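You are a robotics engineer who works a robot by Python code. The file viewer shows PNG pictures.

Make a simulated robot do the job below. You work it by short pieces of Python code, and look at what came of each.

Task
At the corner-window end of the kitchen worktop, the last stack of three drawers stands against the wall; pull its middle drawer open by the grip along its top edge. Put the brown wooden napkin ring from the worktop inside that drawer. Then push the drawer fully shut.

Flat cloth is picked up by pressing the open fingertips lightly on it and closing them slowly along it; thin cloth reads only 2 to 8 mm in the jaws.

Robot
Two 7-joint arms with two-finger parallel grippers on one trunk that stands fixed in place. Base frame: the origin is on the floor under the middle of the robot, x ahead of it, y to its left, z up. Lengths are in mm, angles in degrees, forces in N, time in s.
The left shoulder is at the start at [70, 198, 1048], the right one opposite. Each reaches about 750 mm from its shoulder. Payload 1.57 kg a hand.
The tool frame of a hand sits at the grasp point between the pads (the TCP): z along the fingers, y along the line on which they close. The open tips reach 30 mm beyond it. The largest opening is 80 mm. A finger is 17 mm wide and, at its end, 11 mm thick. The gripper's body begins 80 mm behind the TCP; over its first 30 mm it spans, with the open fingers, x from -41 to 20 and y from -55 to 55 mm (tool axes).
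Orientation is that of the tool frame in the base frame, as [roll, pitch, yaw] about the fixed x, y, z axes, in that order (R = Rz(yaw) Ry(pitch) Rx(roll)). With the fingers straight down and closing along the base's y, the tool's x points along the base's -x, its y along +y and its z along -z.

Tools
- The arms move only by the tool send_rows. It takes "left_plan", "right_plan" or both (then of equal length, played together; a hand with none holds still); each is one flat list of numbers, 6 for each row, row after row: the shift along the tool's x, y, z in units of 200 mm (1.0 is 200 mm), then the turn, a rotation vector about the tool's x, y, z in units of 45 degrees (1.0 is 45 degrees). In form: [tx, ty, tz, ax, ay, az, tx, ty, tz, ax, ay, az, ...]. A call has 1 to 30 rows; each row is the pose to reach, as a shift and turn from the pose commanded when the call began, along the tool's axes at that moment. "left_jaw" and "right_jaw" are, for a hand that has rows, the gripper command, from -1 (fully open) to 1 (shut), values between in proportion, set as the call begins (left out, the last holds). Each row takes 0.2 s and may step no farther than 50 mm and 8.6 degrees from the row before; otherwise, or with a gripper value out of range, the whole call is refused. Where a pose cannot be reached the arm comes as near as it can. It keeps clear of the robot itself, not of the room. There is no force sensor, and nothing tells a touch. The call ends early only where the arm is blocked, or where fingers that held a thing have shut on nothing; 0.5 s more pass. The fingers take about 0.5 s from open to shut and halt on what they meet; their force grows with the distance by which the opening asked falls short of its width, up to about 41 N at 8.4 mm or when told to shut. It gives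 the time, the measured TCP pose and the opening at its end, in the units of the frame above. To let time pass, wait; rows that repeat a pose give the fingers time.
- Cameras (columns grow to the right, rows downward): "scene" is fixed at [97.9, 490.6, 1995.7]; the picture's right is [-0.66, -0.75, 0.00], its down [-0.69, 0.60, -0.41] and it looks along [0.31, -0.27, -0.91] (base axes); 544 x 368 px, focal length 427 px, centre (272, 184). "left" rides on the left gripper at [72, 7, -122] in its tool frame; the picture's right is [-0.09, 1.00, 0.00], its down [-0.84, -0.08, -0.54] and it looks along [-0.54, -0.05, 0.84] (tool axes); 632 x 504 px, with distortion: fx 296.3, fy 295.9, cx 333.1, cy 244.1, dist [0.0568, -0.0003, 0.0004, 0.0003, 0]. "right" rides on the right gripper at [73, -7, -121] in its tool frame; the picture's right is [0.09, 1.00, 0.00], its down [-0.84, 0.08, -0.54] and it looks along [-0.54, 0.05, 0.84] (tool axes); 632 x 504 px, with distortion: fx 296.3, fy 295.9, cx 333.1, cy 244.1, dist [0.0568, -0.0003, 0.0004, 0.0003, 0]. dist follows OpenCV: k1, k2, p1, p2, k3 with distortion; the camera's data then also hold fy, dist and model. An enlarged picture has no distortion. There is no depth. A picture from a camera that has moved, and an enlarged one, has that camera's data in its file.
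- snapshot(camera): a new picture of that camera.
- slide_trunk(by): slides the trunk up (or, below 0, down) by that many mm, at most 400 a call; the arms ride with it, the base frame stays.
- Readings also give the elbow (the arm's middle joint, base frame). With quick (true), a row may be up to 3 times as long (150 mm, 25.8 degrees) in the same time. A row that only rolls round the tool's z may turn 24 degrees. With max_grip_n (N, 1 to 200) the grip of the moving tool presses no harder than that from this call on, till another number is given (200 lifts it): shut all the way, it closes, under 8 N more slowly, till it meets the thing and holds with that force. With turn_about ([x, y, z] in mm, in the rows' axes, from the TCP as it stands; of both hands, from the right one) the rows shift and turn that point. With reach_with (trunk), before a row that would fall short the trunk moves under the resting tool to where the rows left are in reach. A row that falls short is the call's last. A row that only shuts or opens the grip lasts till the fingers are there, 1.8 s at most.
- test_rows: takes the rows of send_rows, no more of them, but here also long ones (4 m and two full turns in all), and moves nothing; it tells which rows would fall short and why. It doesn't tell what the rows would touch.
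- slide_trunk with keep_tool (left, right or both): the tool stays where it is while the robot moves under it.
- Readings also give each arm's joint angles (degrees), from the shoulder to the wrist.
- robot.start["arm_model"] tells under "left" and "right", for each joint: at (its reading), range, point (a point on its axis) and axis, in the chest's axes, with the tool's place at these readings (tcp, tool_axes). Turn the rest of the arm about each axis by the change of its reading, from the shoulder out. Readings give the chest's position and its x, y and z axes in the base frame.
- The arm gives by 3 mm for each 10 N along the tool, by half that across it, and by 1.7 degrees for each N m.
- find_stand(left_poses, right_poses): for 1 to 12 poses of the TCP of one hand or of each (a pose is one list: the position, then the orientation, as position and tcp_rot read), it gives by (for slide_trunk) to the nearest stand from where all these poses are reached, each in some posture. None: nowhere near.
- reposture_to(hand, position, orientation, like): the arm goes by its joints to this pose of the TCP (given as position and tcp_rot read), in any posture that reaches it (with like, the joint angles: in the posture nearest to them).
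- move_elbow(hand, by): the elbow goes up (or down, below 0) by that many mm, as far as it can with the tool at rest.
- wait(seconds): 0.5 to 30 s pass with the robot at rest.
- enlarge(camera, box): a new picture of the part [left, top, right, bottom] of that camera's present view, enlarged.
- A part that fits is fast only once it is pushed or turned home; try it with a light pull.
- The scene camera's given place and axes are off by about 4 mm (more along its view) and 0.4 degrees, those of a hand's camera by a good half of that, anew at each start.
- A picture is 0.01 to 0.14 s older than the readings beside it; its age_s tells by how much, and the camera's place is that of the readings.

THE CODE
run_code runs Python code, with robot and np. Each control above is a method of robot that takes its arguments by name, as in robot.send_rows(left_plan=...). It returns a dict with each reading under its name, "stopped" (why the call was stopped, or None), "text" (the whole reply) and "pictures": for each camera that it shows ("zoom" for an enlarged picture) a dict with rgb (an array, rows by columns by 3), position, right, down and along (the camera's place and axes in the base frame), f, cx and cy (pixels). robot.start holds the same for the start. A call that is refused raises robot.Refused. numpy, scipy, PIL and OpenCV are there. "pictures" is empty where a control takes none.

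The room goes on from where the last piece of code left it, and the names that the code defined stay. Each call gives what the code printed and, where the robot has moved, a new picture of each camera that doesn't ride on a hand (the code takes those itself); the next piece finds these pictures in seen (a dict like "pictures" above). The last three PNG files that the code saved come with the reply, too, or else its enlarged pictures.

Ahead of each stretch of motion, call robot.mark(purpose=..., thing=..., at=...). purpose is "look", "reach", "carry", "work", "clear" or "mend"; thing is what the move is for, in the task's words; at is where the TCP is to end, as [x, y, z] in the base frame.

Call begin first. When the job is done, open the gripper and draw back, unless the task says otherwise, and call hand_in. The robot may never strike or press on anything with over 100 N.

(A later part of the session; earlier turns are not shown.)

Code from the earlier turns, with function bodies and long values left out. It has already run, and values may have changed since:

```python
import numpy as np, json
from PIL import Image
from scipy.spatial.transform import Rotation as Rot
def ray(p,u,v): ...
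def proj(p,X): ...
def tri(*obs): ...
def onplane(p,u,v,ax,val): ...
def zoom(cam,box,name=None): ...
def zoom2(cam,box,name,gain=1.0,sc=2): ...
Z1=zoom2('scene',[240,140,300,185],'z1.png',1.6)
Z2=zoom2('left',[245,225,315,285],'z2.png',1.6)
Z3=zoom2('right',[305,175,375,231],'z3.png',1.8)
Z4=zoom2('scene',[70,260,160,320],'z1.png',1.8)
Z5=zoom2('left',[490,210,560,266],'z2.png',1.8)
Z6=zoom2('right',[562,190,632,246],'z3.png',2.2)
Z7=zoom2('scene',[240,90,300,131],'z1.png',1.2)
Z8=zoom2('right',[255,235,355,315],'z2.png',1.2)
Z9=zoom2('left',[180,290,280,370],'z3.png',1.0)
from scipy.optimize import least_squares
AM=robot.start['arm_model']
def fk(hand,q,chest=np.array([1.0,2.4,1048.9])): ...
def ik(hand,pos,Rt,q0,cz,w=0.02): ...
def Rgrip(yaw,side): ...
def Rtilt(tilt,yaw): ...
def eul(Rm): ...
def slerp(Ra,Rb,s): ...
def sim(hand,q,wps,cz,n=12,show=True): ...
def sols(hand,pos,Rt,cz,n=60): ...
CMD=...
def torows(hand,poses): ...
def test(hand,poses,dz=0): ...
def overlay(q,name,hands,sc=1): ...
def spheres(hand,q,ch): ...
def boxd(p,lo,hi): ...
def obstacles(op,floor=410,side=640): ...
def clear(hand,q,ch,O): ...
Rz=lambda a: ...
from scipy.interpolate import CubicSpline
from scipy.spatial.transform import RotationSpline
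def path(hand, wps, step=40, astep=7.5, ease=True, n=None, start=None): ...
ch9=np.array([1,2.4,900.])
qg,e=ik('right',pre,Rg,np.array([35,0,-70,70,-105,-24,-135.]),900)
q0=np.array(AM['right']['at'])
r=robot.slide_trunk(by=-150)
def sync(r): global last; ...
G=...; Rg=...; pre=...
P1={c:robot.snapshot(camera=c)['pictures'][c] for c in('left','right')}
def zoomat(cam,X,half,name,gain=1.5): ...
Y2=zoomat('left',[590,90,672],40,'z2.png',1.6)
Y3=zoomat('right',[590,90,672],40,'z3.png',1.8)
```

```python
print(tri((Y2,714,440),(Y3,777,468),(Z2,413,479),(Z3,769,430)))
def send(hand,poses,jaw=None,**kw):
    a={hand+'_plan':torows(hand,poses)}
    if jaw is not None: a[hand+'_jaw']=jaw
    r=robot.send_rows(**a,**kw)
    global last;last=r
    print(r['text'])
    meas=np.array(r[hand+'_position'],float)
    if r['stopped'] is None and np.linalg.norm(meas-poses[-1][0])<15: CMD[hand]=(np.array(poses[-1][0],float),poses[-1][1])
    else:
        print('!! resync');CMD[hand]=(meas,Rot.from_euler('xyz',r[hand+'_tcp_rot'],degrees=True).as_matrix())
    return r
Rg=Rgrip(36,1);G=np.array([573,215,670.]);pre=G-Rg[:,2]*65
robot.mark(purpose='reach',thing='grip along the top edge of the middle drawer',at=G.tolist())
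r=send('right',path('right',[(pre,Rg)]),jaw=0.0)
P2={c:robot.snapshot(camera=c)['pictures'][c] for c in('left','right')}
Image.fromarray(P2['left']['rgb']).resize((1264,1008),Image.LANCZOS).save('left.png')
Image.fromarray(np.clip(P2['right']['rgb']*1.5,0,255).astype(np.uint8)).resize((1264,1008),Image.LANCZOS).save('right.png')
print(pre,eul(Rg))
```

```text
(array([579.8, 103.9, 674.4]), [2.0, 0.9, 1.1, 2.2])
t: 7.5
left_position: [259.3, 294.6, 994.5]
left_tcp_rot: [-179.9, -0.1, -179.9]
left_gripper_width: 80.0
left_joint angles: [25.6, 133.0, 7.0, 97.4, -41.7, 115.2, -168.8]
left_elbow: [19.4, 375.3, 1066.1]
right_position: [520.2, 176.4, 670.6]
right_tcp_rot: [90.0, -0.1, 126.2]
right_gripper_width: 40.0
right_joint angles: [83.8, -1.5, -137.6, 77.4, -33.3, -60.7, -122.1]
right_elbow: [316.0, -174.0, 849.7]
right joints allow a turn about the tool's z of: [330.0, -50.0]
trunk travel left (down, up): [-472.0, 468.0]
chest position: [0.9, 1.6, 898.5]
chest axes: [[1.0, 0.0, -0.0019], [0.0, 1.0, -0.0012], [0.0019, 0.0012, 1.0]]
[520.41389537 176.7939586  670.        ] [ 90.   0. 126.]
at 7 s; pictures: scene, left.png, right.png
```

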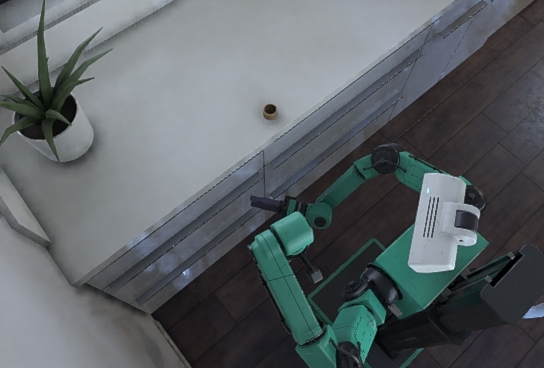

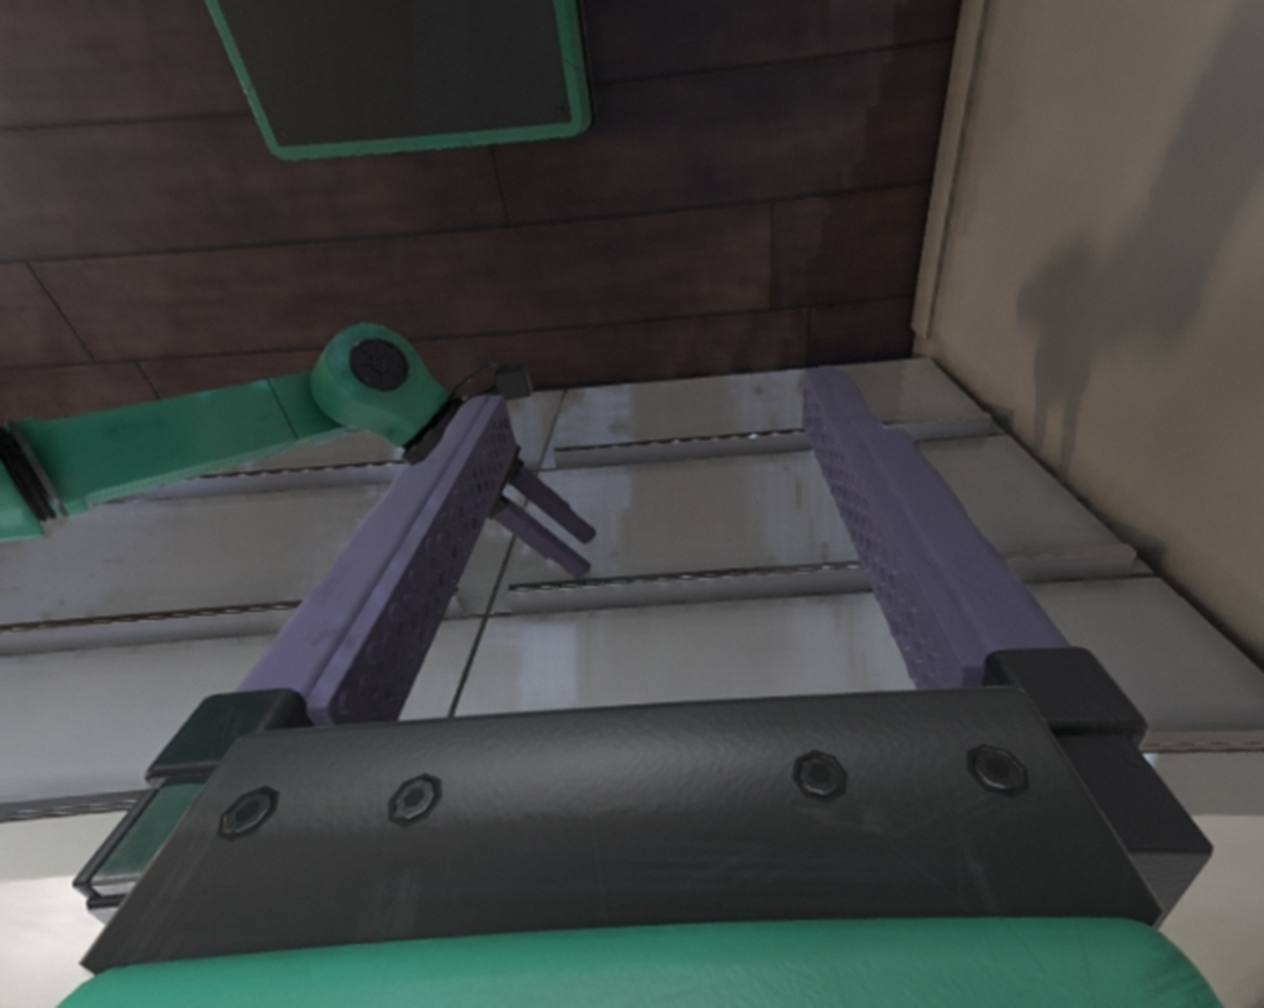

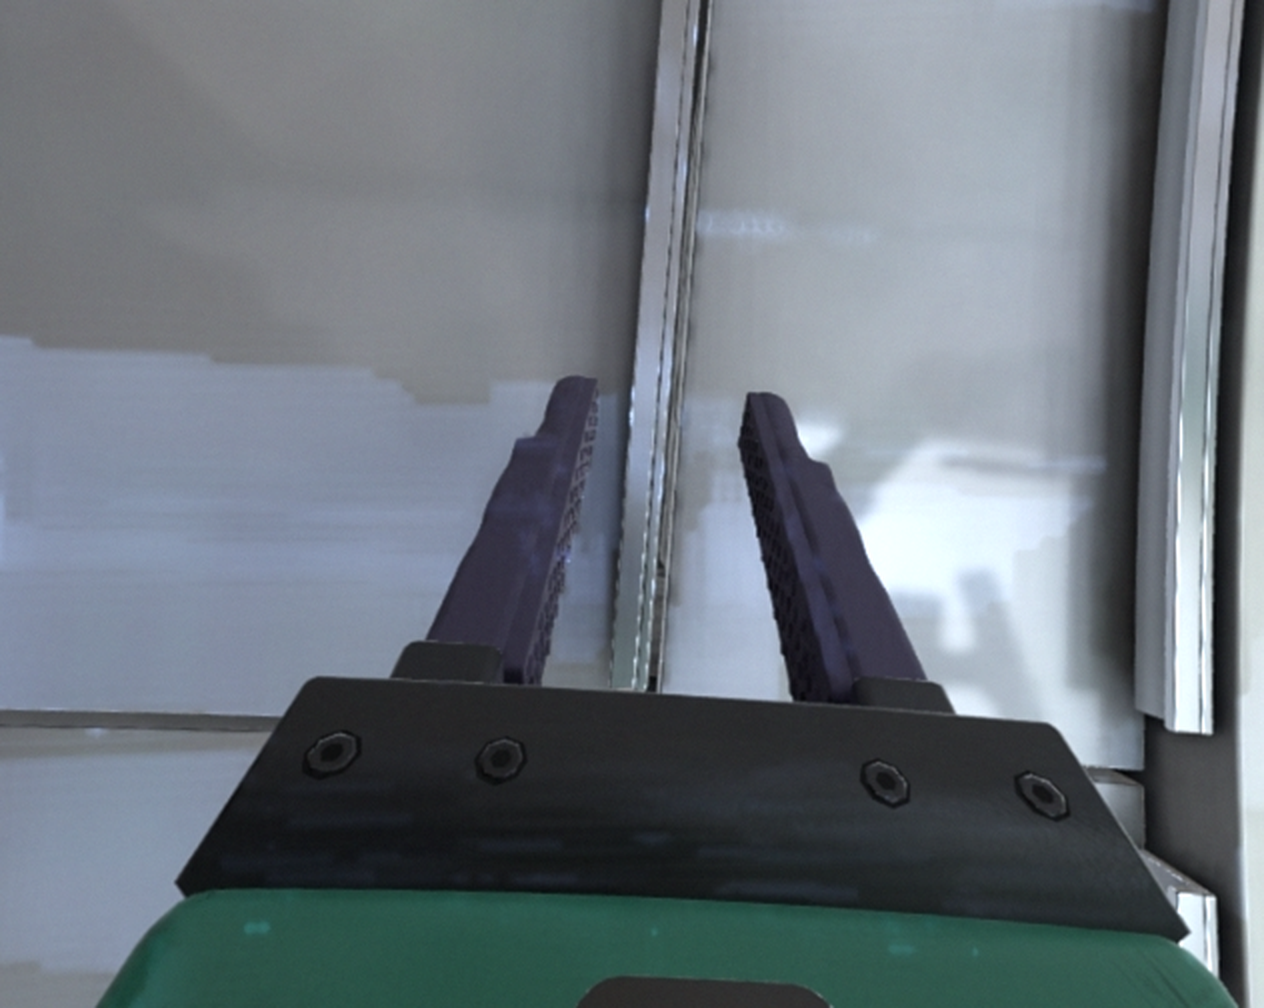

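```python
R2=P2['right']
for u,v in ((630,400),(669,400),(658,10),(691,10),(612,680),(649,680)):
    print(onplane(R2,u/2-.25,v/2-.25,0,580))
print('top grip end',tri((R2,1166/2-.25,731/2-.25),(Z8,1226,97)),tri((R2,1166/2-.25,731/2-.25),(Z8,1226,97),(Z9,862,229)))
p,Rm=np.array(last['right_position']),Rot.from_euler('xyz',last['right_tcp_rot'],degrees=True).as_matrix()
for y in(-20,20):
    for x in (8.5,-8.5): print(x,y,proj(R2,p+Rm@[x,y,30])*2+.5)
test('right',[(G,Rg),(G-[340,0,0],Rg),(G,Rg),(pre,Rg)])
test('right',[(G,Rg),(G-[400,0,0],Rg),(G,Rg),(pre,Rg)])
W1=zoomat('left',[560,170,675],45,'z1.png',1.6)
W2=zoomat('right',[560,190,670],70,'z2.png',1.6)
for y in(-20,20):
    for x in (8.5,-8.5): print(x,y,proj(W1,p+Rm@[x,y,30]),proj(W2,p+Rm@[x,y,30]))
```

```text
[580.  205.2 660. ]
[580.  206.4 673.4]
[580.  341.  659.4]
[580.  342.4 670.7]
[580.  110.8 661.5]
[580.  111.6 673.8]
top grip end (array([584.7, 106.4, 851.2]), [0.4, 0.4]) (array([583.7, 104.7, 851.8]), [2.4, 1.3, 3.6])
8.5 -20 [592.93923953 381.51824951]
-8.5 -20 [591.50856376 436.50556451]
8.5 20 [737.79631859 394.28281098]
-8.5 20 [728.54083556 447.953577  ]
every row is in reach
right hand would fall short: row 2 (row 2: the arm would meet the robot's body; short by 19.0 mm and 0.0 degrees; another posture of the arm reaches the last pose; with reach_with the robot looks for a place from which the rows are in reach)
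8.5 -20 [846.47639346 276.12123075] [345.98838251 255.86096804]
-8.5 -20 [761.96971358 338.57983068] [339.1260145  503.46958891]
8.5 20 [817.75694683 461.01443687] [998.2458619  313.28121296]
-8.5 20 [728.48866841 525.20647826] [956.94645017 555.09704748]
at 7 s; pictures: scene, z1.png, z2.png
```

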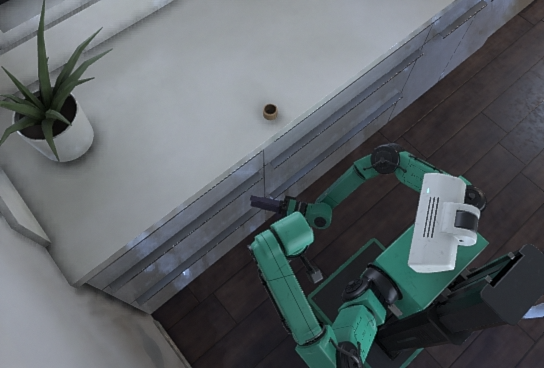

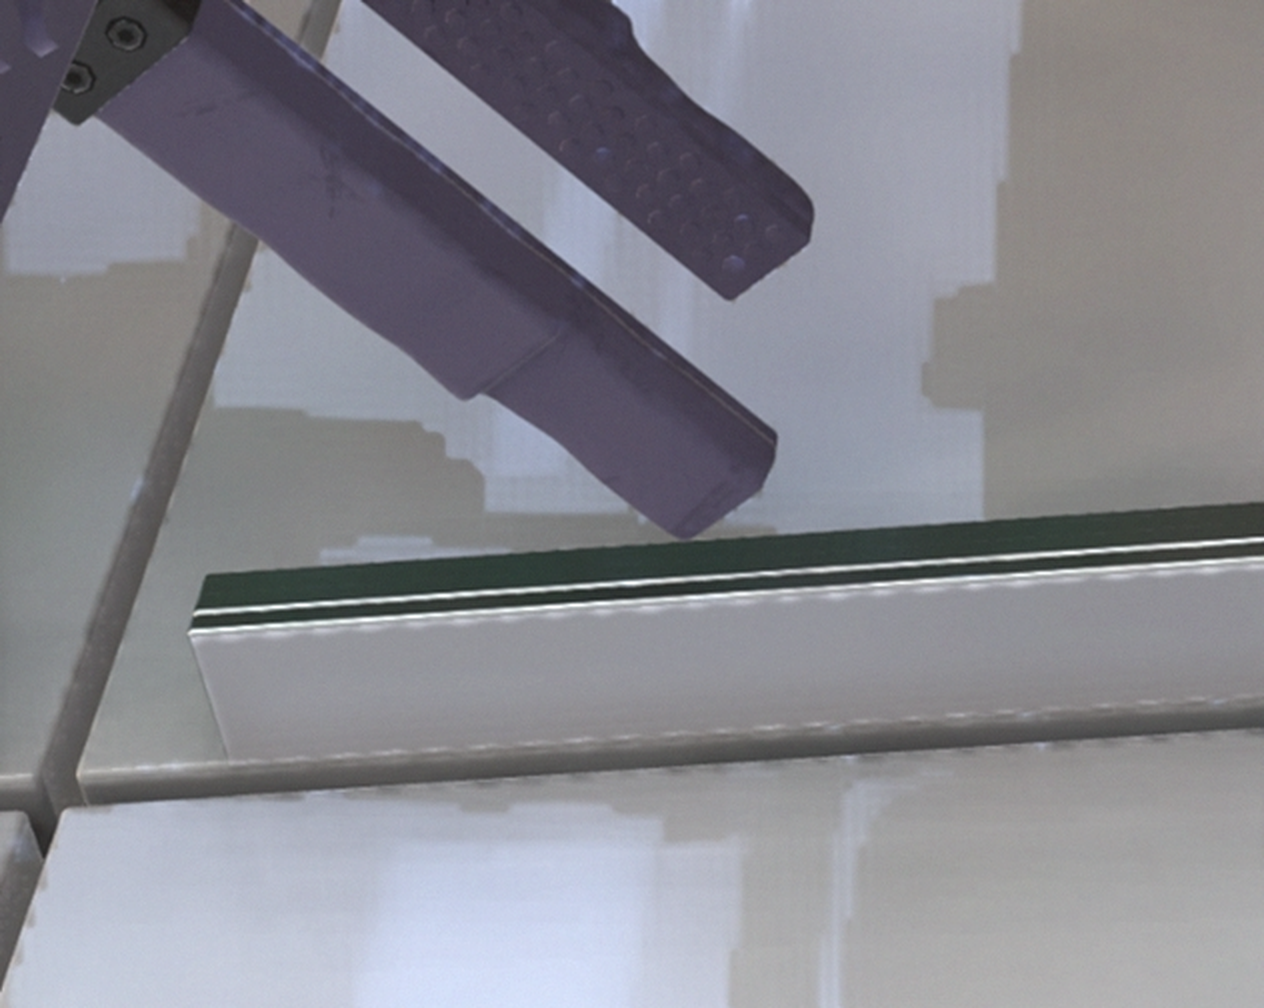

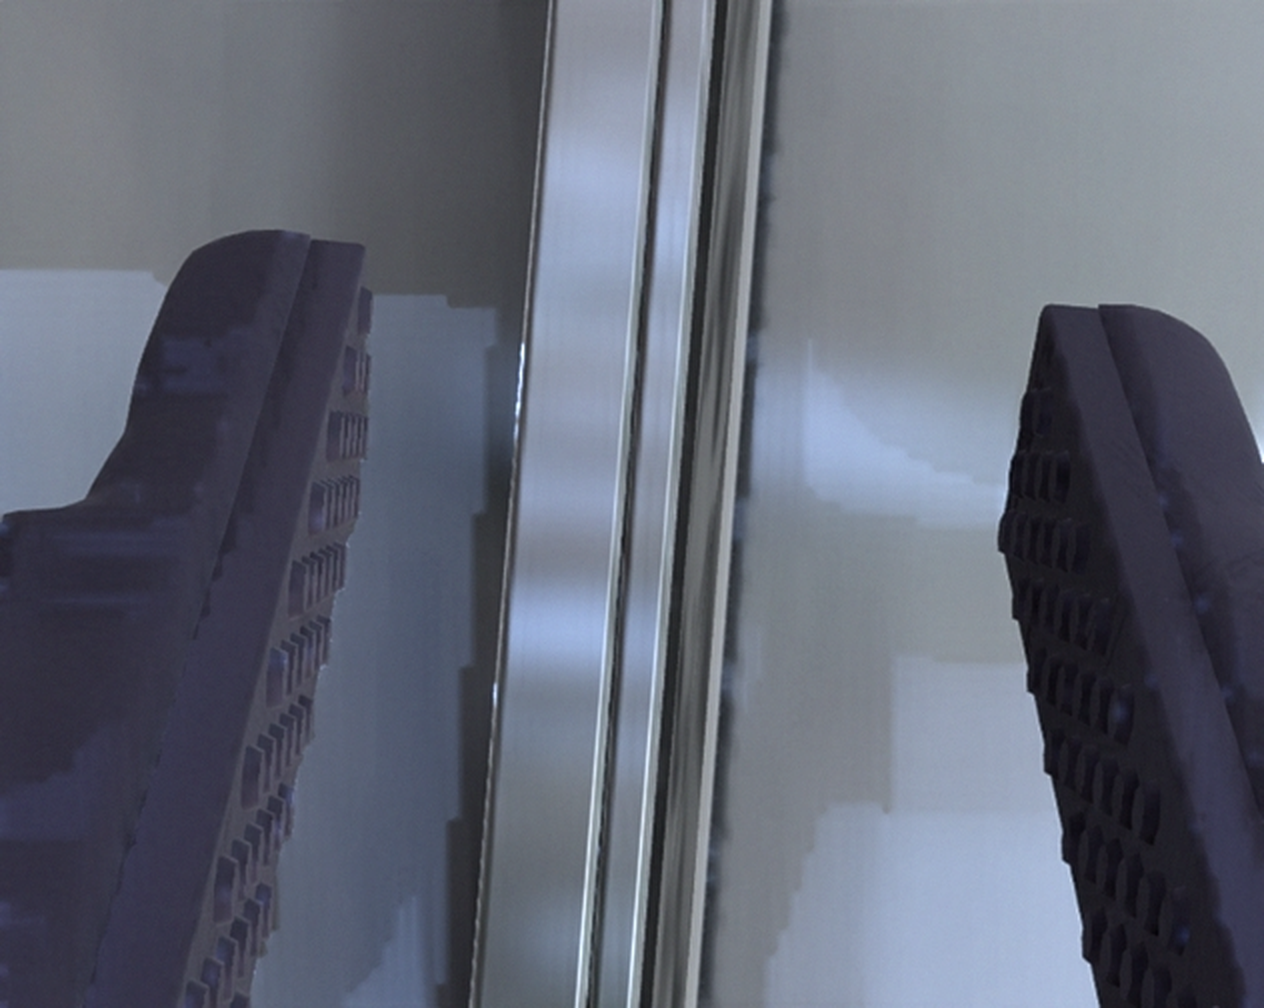

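```python
def corr(pic,c):
    # c: 3 shifts, 3 turns in the camera's own axes
    M=np.c_[pic['right'],pic['down'],pic['along']];q=dict(pic)
    q['position']=pic['position']+M@c[:3];M2=M@Rot.from_rotvec(np.radians(c[3:])).as_matrix()
    q['right'],q['down'],q['along']=M2.T;return q
S_,L_,R_=0,1,2
OBS={'A':[(Z2,L_,413,479),(Z3,R_,769,430),(Y2,L_,714,440),(Y3,R_,777,468),(W1,L_,190,633)],
'B':[(Z2,L_,427,430),(Z3,R_,768,391),(Y2,L_,734,375),(Y3,R_,774,413),(W1,L_,206,575)],
'C':[(Z2,L_,447,618),(Z3,R_,745,618),(Y2,L_,759,586),(Y3,R_,750,652),(W1,L_,228,760)],
'D':[(Z1,S_,615,457),(Z2,L_,69,503),(Z3,R_,356,393),(Y2,L_,320,466),(Y3,R_,332,428)],
'E':[(Z1,S_,619,481),(Z2,L_,84,458),(Z3,R_,358,354),(Y2,L_,344,404),(Y3,R_,335,376)],
'F':[(Z4,S_,529,391),(Z5,L_,604,439),(Z6,R_,927,548)],
'G':[(Z4,S_,541,401),(Z5,L_,556,388),(Z6,R_,857,501)],
'H':[(Z8,R_,1226,97),(Z9,L_,862,229),(R2,R_,582.75,365.25)],
'ring':[(Z7,S_,547,346),(Z8,R_,558,790)]}
KN=[(p+Rm@[8.5,-20.6,30],W1,L_,810,240),(p+Rm@[-8.5,-20.6,30],W1,L_,731,299),(p+Rm@[8.5,-20.6,30],W2,R_,364,245),(p+Rm@[8.5,20.6,30],W2,R_,1044,305),(p+Rm@[-8.5,20.6,30],W2,R_,1003,545)]
LINES=[('B','G',W2,R_,548,0),('B','G',W2,R_,471,1005),('A','F',W2,R_,714,0),('A','F',W2,R_,639,1005)]
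def bundle():
    names=list(OBS)
    x0=np.r_[np.zeros(18),np.concatenate([tri(*[(o[0],o[2],o[3]) for o in OBS[n]])[0] for n in names])]
    def f(x):
        C=x[:18].reshape(3,6);X=dict(zip(names,x[18:].reshape(-1,3)));res=[]
        def rr(Xp,pic,k,u,v,s0=0.3):
            o,d=ray(corr(pic,C[k]),u,v);e=np.cross(d,Xp-o);return e/(s0+0.0008*np.linalg.norm(Xp-o))
        for n in names:
            for o in OBS[n]: res+=list(rr(X[n],*o))
        for k in KN: res+=list(rr(*k,s0=0.5))
        for a,b,pic,k,u,v in LINES:
            o,d=ray(corr(pic,C[k]),u,v);n=np.cross(d,X[b]-X[a]);n/=np.linalg.norm(n);res.append(n@(X[a]-o)/0.5)
        res+=[(X['A'][2]-X['F'][2])/0.5,(X['A'][2]-X['D'][2])/0.3,(X['A'][0]-X['H'][0])/0.5,(X['A'][1]-X['H'][1])/0.5,(X['A'][0]-X['B'][0])/0.3,(X['F'][0]-X['G'][0])/0.3]
        res+=list(C[0]/[4,4,7,.4,.4,.4])+list(C[1]/[2.3,2.3,3,.23,.23,.23])+list(C[2]/[2.3,2.3,3,.23,.23,.23])
        return np.array(res)
    s=least_squares(f,x0);C=s.x[:18].reshape(3,6);print('rms',np.sqrt(np.mean(s.fun**2)));print(C.round(2))
    X=dict(zip(names,s.x[18:].reshape(-1,3)))
    for n in names: print(n,X[n].round(1))
    return C,X
CC,XX=bundle()
```

```text
rms 0.48982660192991173
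[[ 0.7  -0.26 -9.69 -0.02  0.03 -0.35]
 [ 3.83  2.76 -1.18 -0.1  -0.   -0.12]
 [-2.33  0.35 -1.99 -0.25  0.05  0.  ]]
A [586.3 104.1 671.3]
B [586.3 104.1 658.4]
C [612.3 103.9 670.4]
D [586.   52.7 671.3]
E [586.2  52.3 658.9]
F [586.8 705.3 671.5]
G [586.8 705.9 658.8]
H [586.6 104.2 853.2]
ring [643.3  22.9 937.8]
at 7 s; pictures: none, as the robot has not moved
```

```python
G=np.array([577.5,218,665.])
robot.mark(purpose='reach',thing='grip along the top edge of the middle drawer',at=G.tolist())
r=send('right',path('right',[(G,Rg)],step=25))
W3=zoomat('left',[590,225,670],40,'z1.png',1.6)
W4=zoomat('right',[595,230,665],110,'z2.png',1.6)
W5=zoomat('scene',[590,225,670],30,'z3.png',1.6)
test('right',[(G-[340,0,0],Rg),(G,Rg),(pre,Rg)]);
```

```text
t: 8.8
left_position: [259.3, 294.7, 994.4]
left_tcp_rot: [-180.0, -0.1, -179.9]
left_gripper_width: 80.0
left_joint angles: [25.6, 133.0, 7.0, 97.5, -41.7, 115.2, -168.7]
left_elbow: [19.4, 375.3, 1066.1]
right_position: [577.1, 218.3, 666.0]
right_tcp_rot: [90.0, -0.1, 126.0]
right_gripper_width: 40.0
right_joint angles: [70.6, -9.5, -124.7, 46.7, -45.9, -42.1, -119.2]
right_elbow: [294.2, -136.9, 802.9]
right joints allow a turn about the tool's z of: [300.0, -60.0]
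trunk travel left (down, up): [-472.0, 468.0]
chest position: [1.0, 1.9, 898.5]
chest axes: [[1.0, 0.0, -0.002], [0.0, 1.0, -0.0016], [0.002, 0.0016, 1.0]]
every row is in reach
at 9 s; pictures: scene, z1.png, z2.png, z3.png
```

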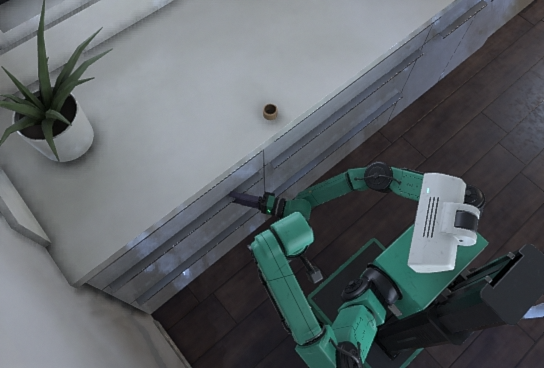

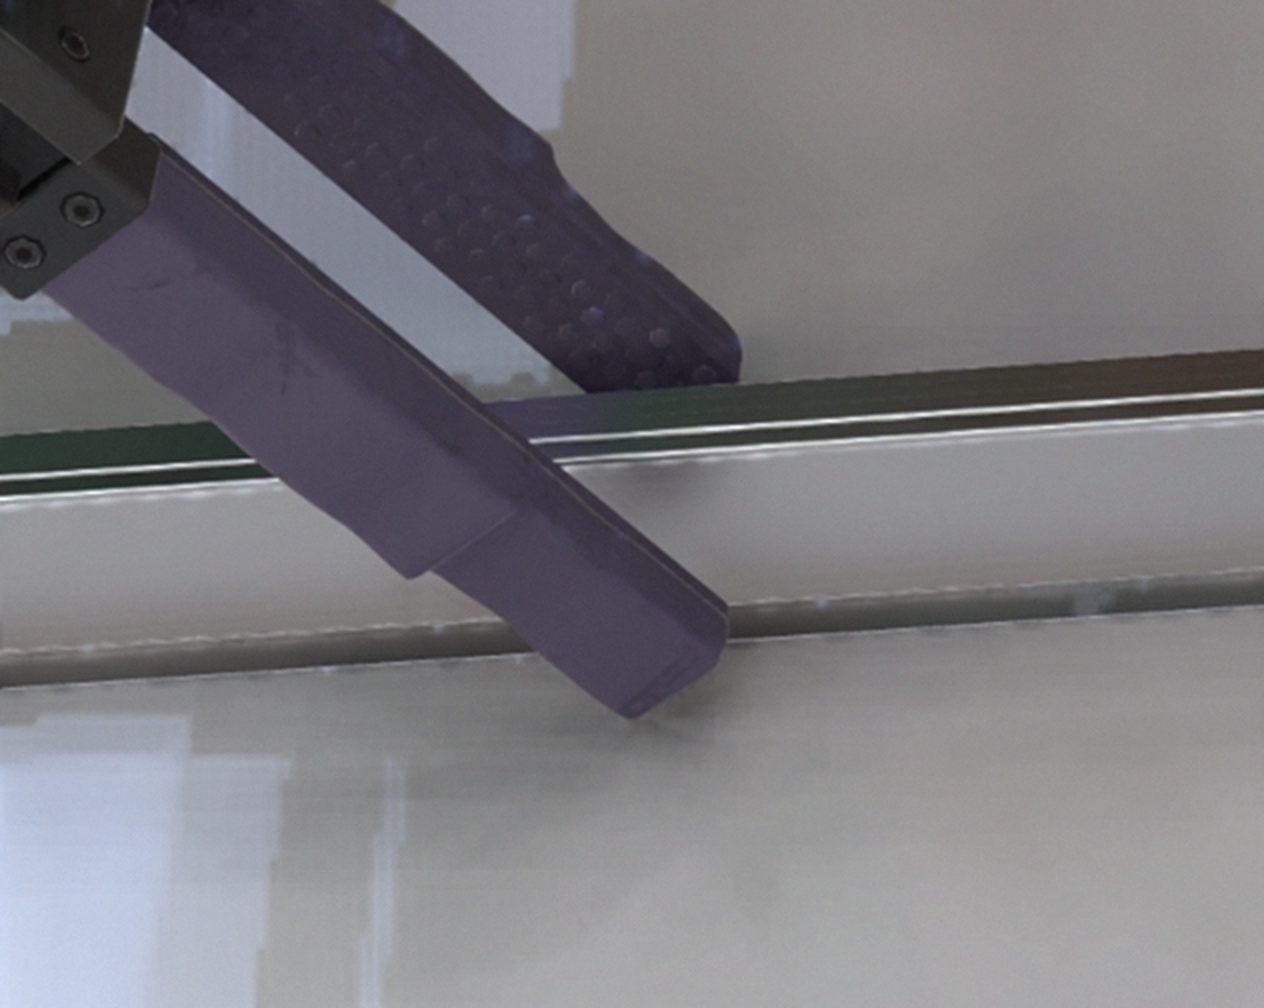

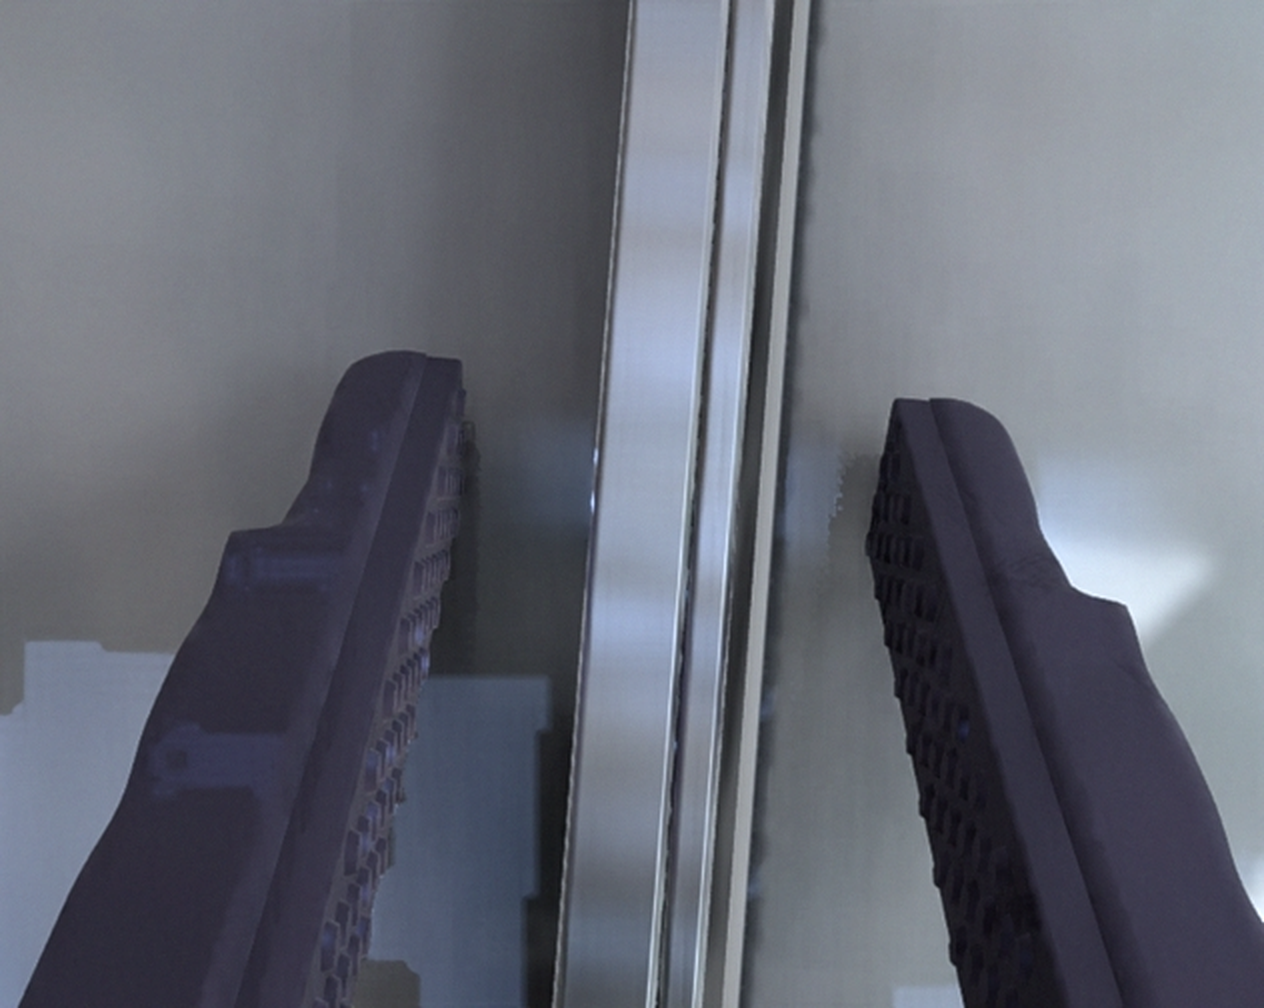

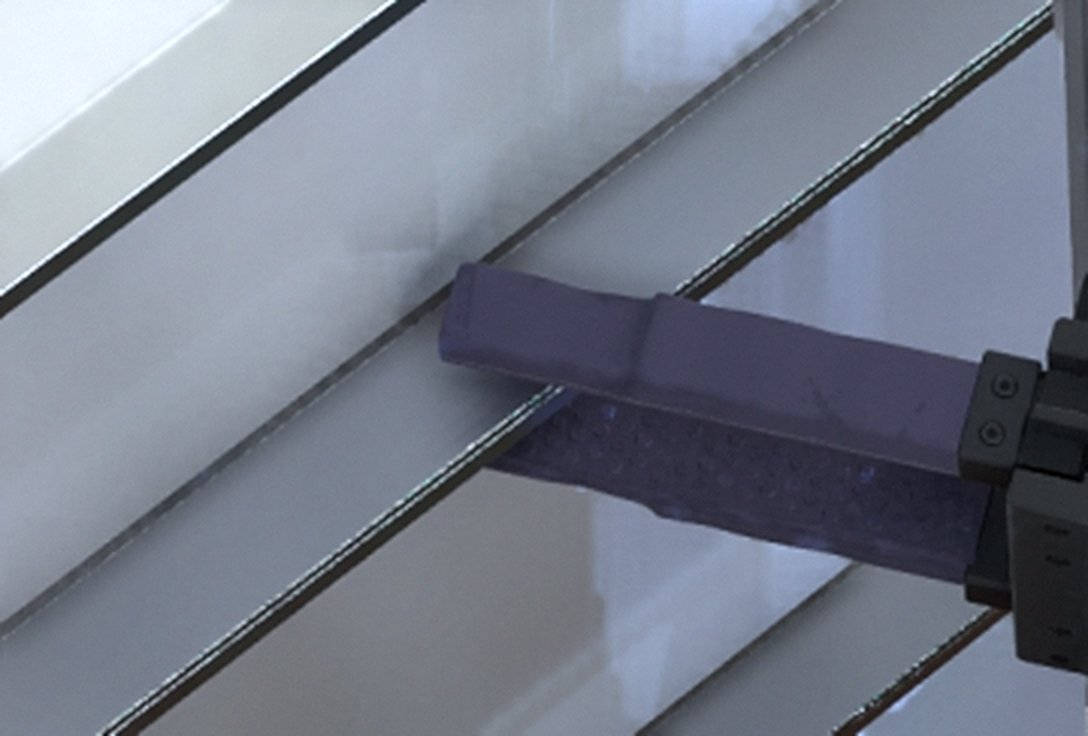

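```python
r=send('right',[(G,Rg)],jaw=1.0)
W6=zoomat('left',[590,225,670],40,'z1.png',1.6)
W7=zoomat('right',[595,230,665],110,'z2.png',1.6)
GOPEN=G-[330,0,0]
d=np.cumsum([3,7,12,17,22,25,25,25,25,25,25,25,24,22,18,14,10,6]);print(d)
pull=[(G-[x,0,0],Rg) for x in d]
test('right',pull+[(G,Rg),(pre,Rg)]);
```

```text
t: 10.1
left_position: [260.0, 293.9, 995.0]
left_tcp_rot: [-179.9, -0.2, -180.0]
left_gripper_width: 80.0
left_joint angles: [25.7, 133.0, 7.0, 97.5, -41.7, 115.2, -168.7]
left_elbow: [19.4, 375.3, 1066.1]
right_position: [576.4, 219.3, 666.6]
right_tcp_rot: [90.0, 0.0, 126.0]
right_gripper_width: 12.5
right_joint angles: [70.7, -9.3, -124.7, 47.1, -45.8, -42.4, -119.4]
right_elbow: [294.2, -136.9, 802.9]
right joints allow a turn about the tool's z of: [300.0, -60.0]
trunk travel left (down, up): [-472.0, 468.0]
chest position: [2.9, 1.4, 897.6]
chest axes: [[1.0, 0.0001, -0.0033], [-0.0001, 1.0, -0.0023], [0.0033, 0.0023, 1.0]]
[  3  10  22  39  61  86 111 136 161 186 211 236 260 282 300 314 324 330]
every row is in reach
at 10 s; pictures: scene, z1.png, z2.png
```

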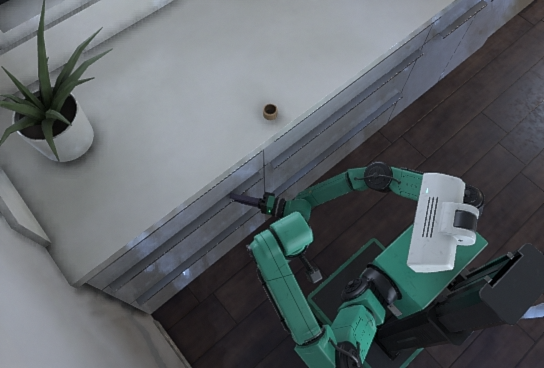

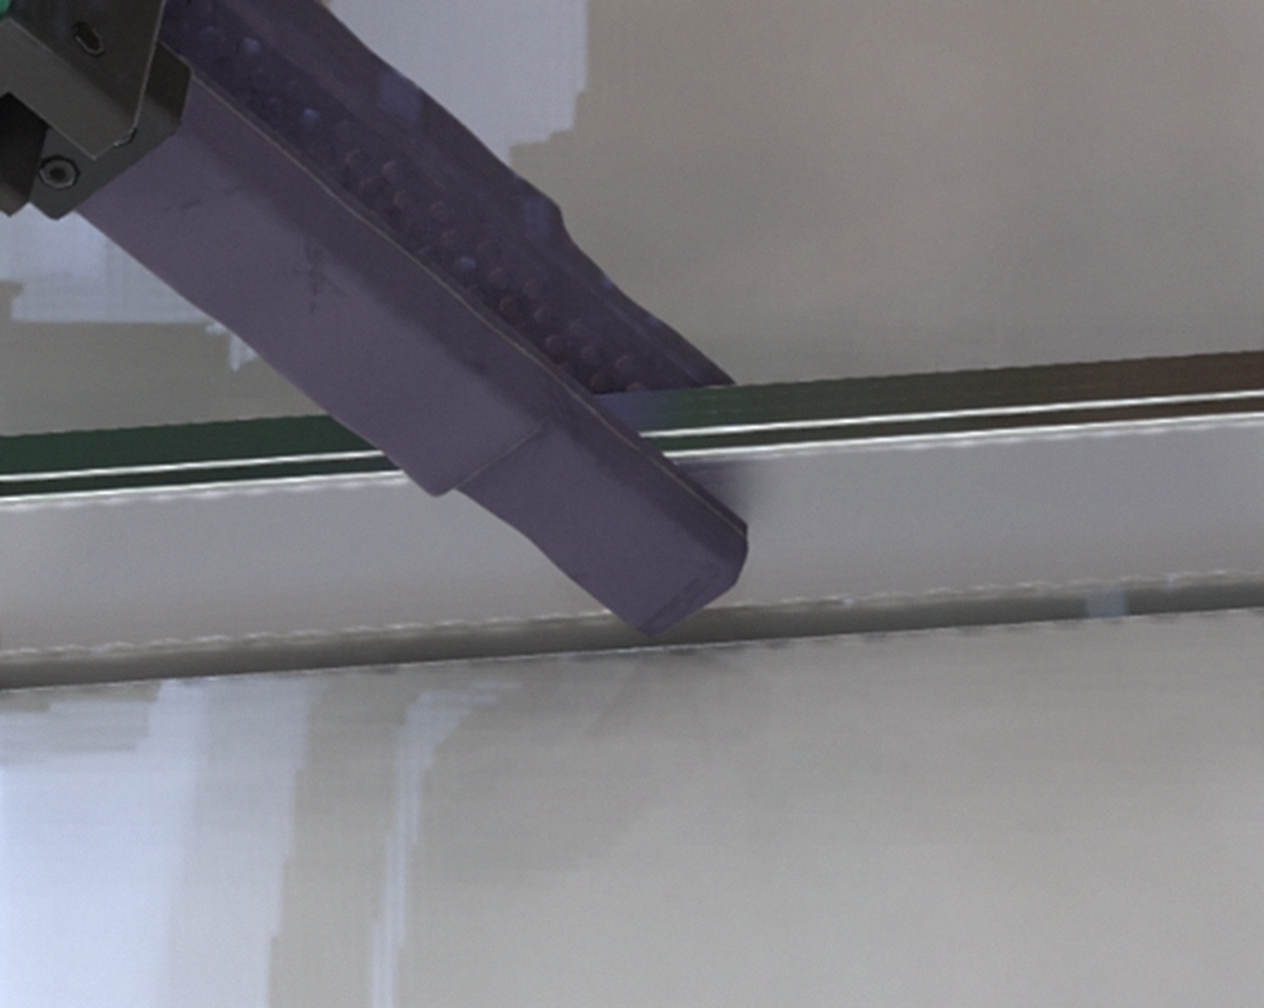

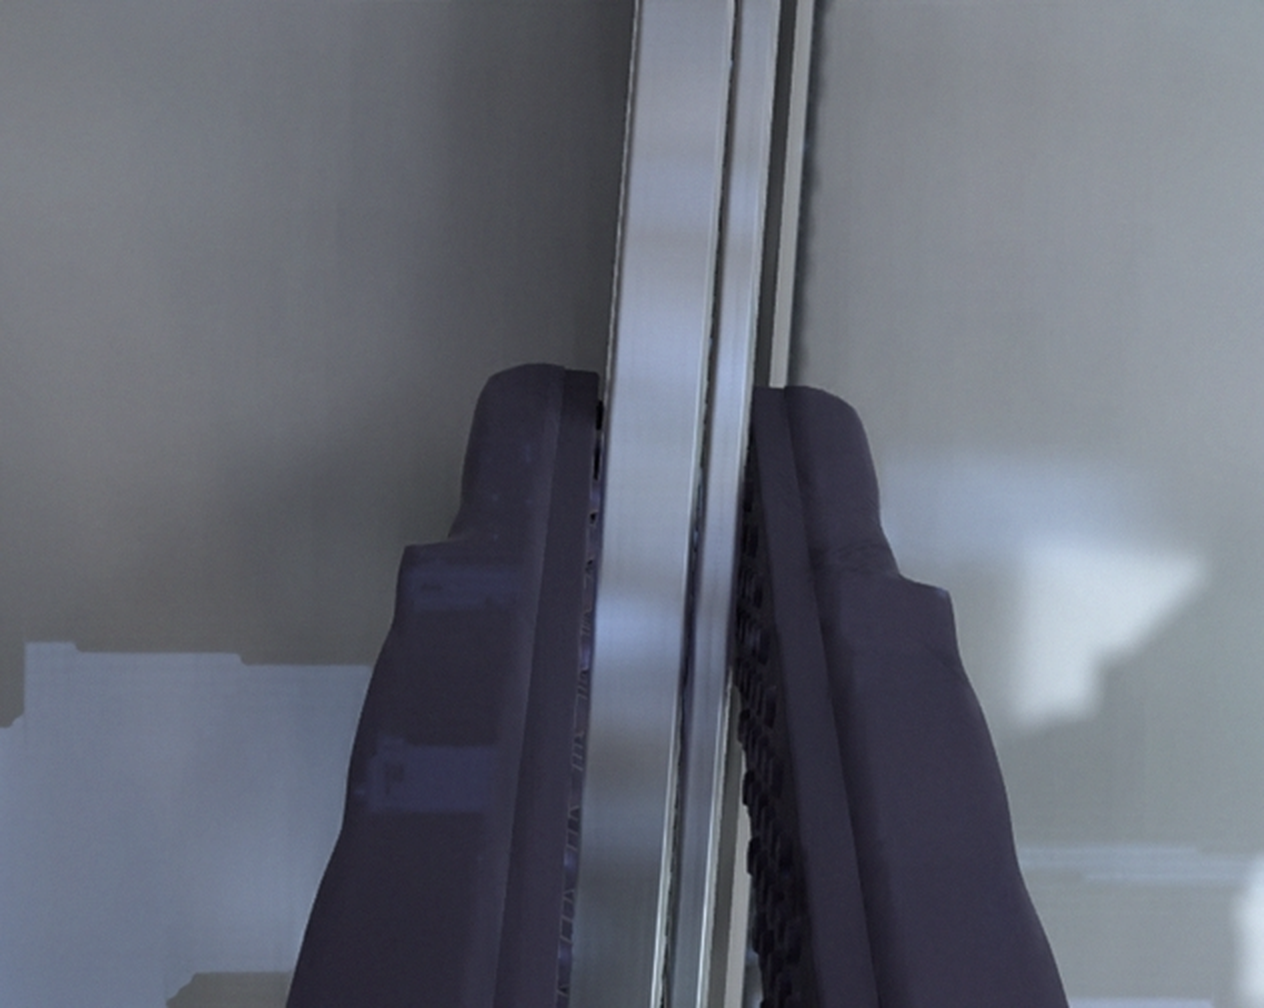

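```python
G=np.array([577.5,218.5,666.]);GOPEN=G-[330,0,0]
pull=[(G-[x,0,0],Rg) for x in d]
robot.mark(purpose='work',thing='middle drawer, pull open by its grip',at=GOPEN.tolist())
r=send('right',pull)
P3={c:robot.snapshot(camera=c)['pictures'][c] for c in('left','right')}
Image.fromarray(np.clip(P3['left']['rgb']*1.4,0,255).astype(np.uint8)).resize((1264,1008),Image.LANCZOS).save('left.png')
W8=zoomat('right',np.array(r['right_position'])+[18,11,-1],110,'z2.png',1.6)
W9=zoom2('scene',[70,130,400,368],'z3.png',1.6)
```

```text
t: 14.1
left_position: [258.8, 293.3, 993.7]
left_tcp_rot: [-179.9, -0.1, -180.0]
left_gripper_width: 80.0
left_joint angles: [25.5, 133.0, 7.0, 97.6, -41.7, 115.0, -168.6]
left_elbow: [22.9, 376.3, 1068.2]
right_position: [247.5, 219.2, 666.4]
right_tcp_rot: [89.9, 0.1, 125.6]
right_gripper_width: 12.5
right_joint angles: [46.8, -8.7, -129.1, 95.8, -47.8, -92.5, -162.0]
right_elbow: [234.4, -136.3, 718.5]
right joints allow a turn about the tool's z of: [350.0, -20.0]
trunk travel left (down, up): [-472.0, 468.0]
chest position: [1.8, 1.9, 897.7]
chest axes: [[1.0, -0.0001, -0.0017], [0.0001, 1.0, -0.0024], [0.0017, 0.0024, 1.0]]
at 14 s; pictures: scene, left.png, z2.png, z3.png
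```

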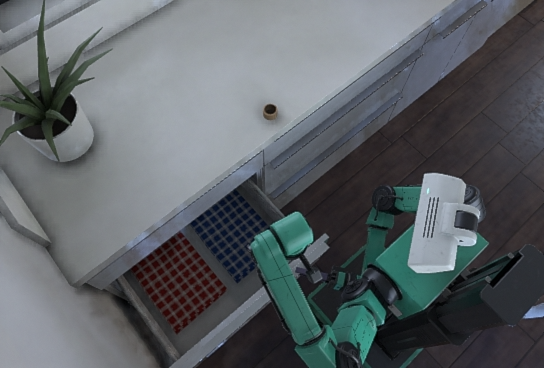

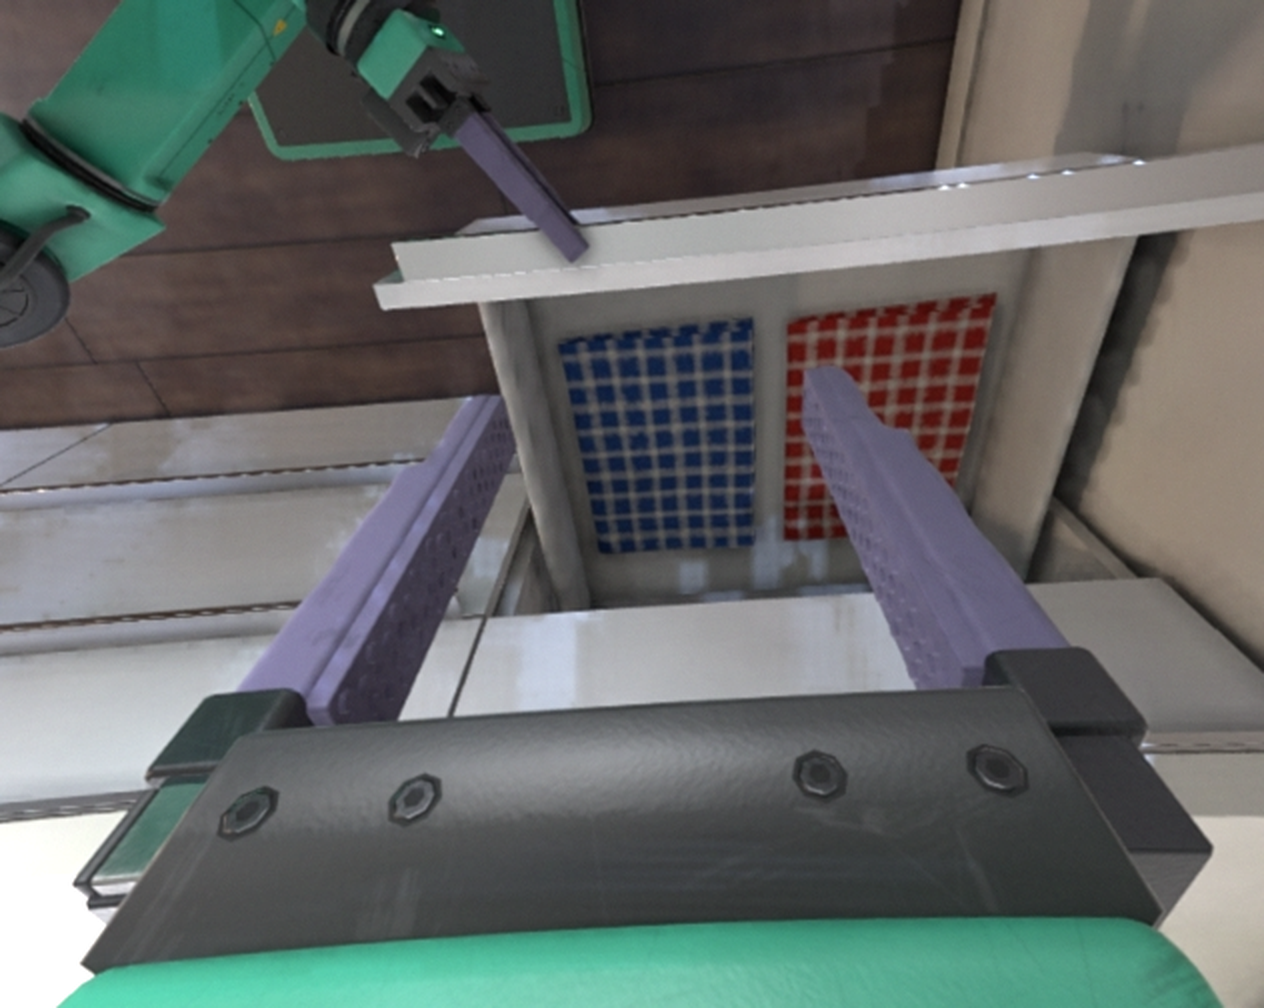

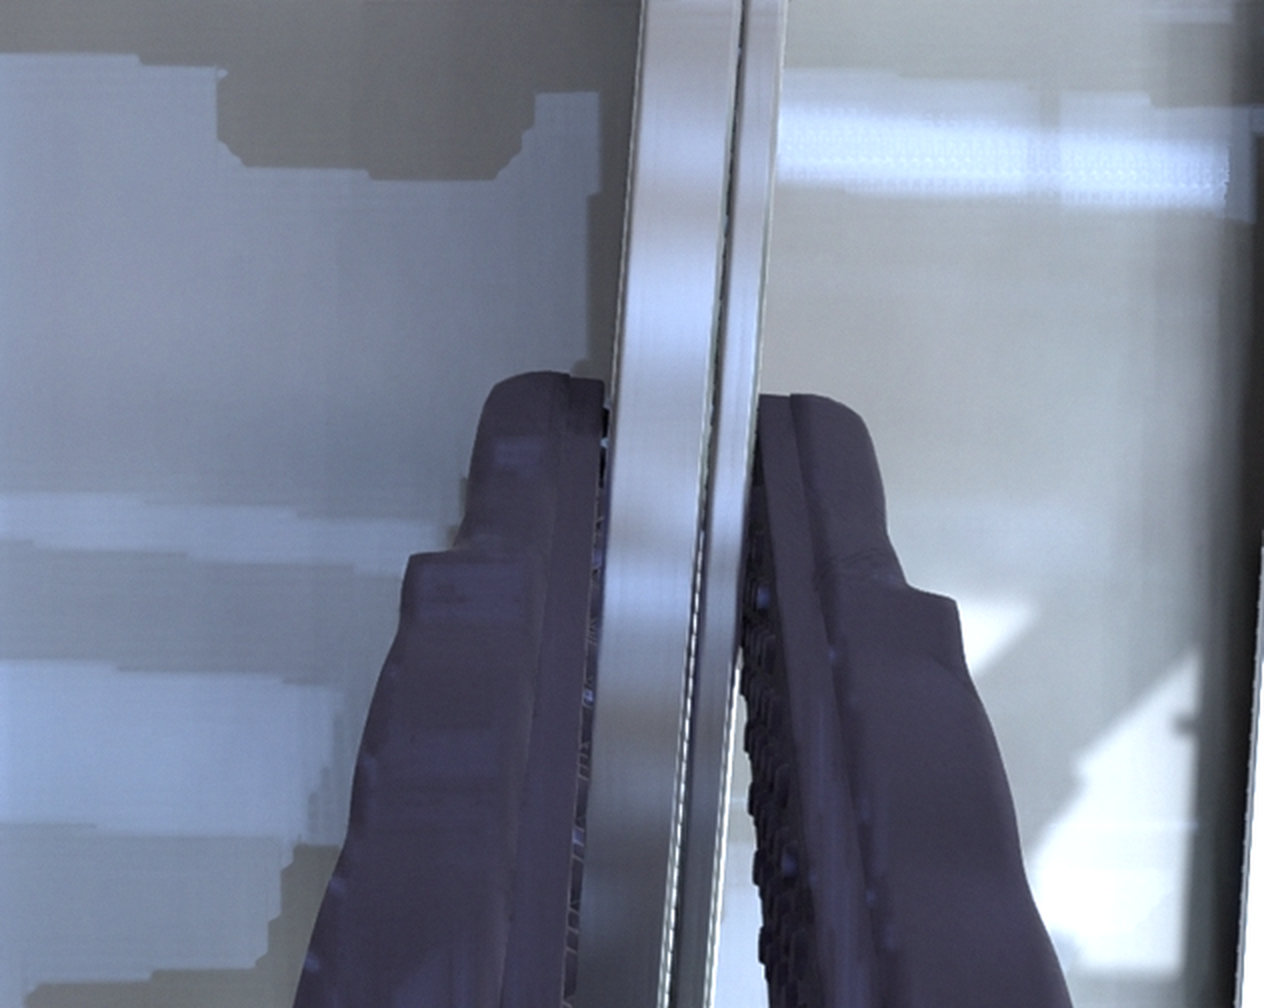

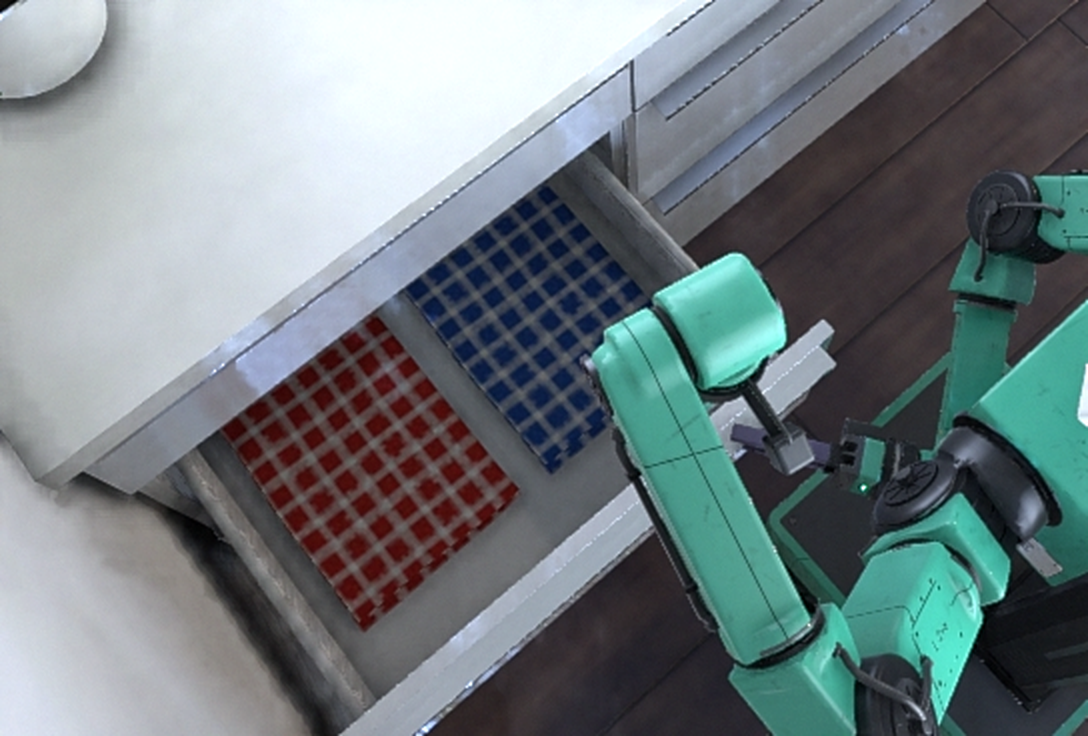

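```python
V1=zoom2('scene',[195,250,275,304],'z1.png',2.0)
V2=zoom2('left',[345,130,425,194],'z2.png',2.0)
V3=zoom2('left',[270,220,440,330],'z3.png',2.0)
```

```text
at 14 s; pictures: z1.png, z2.png, z3.png
```

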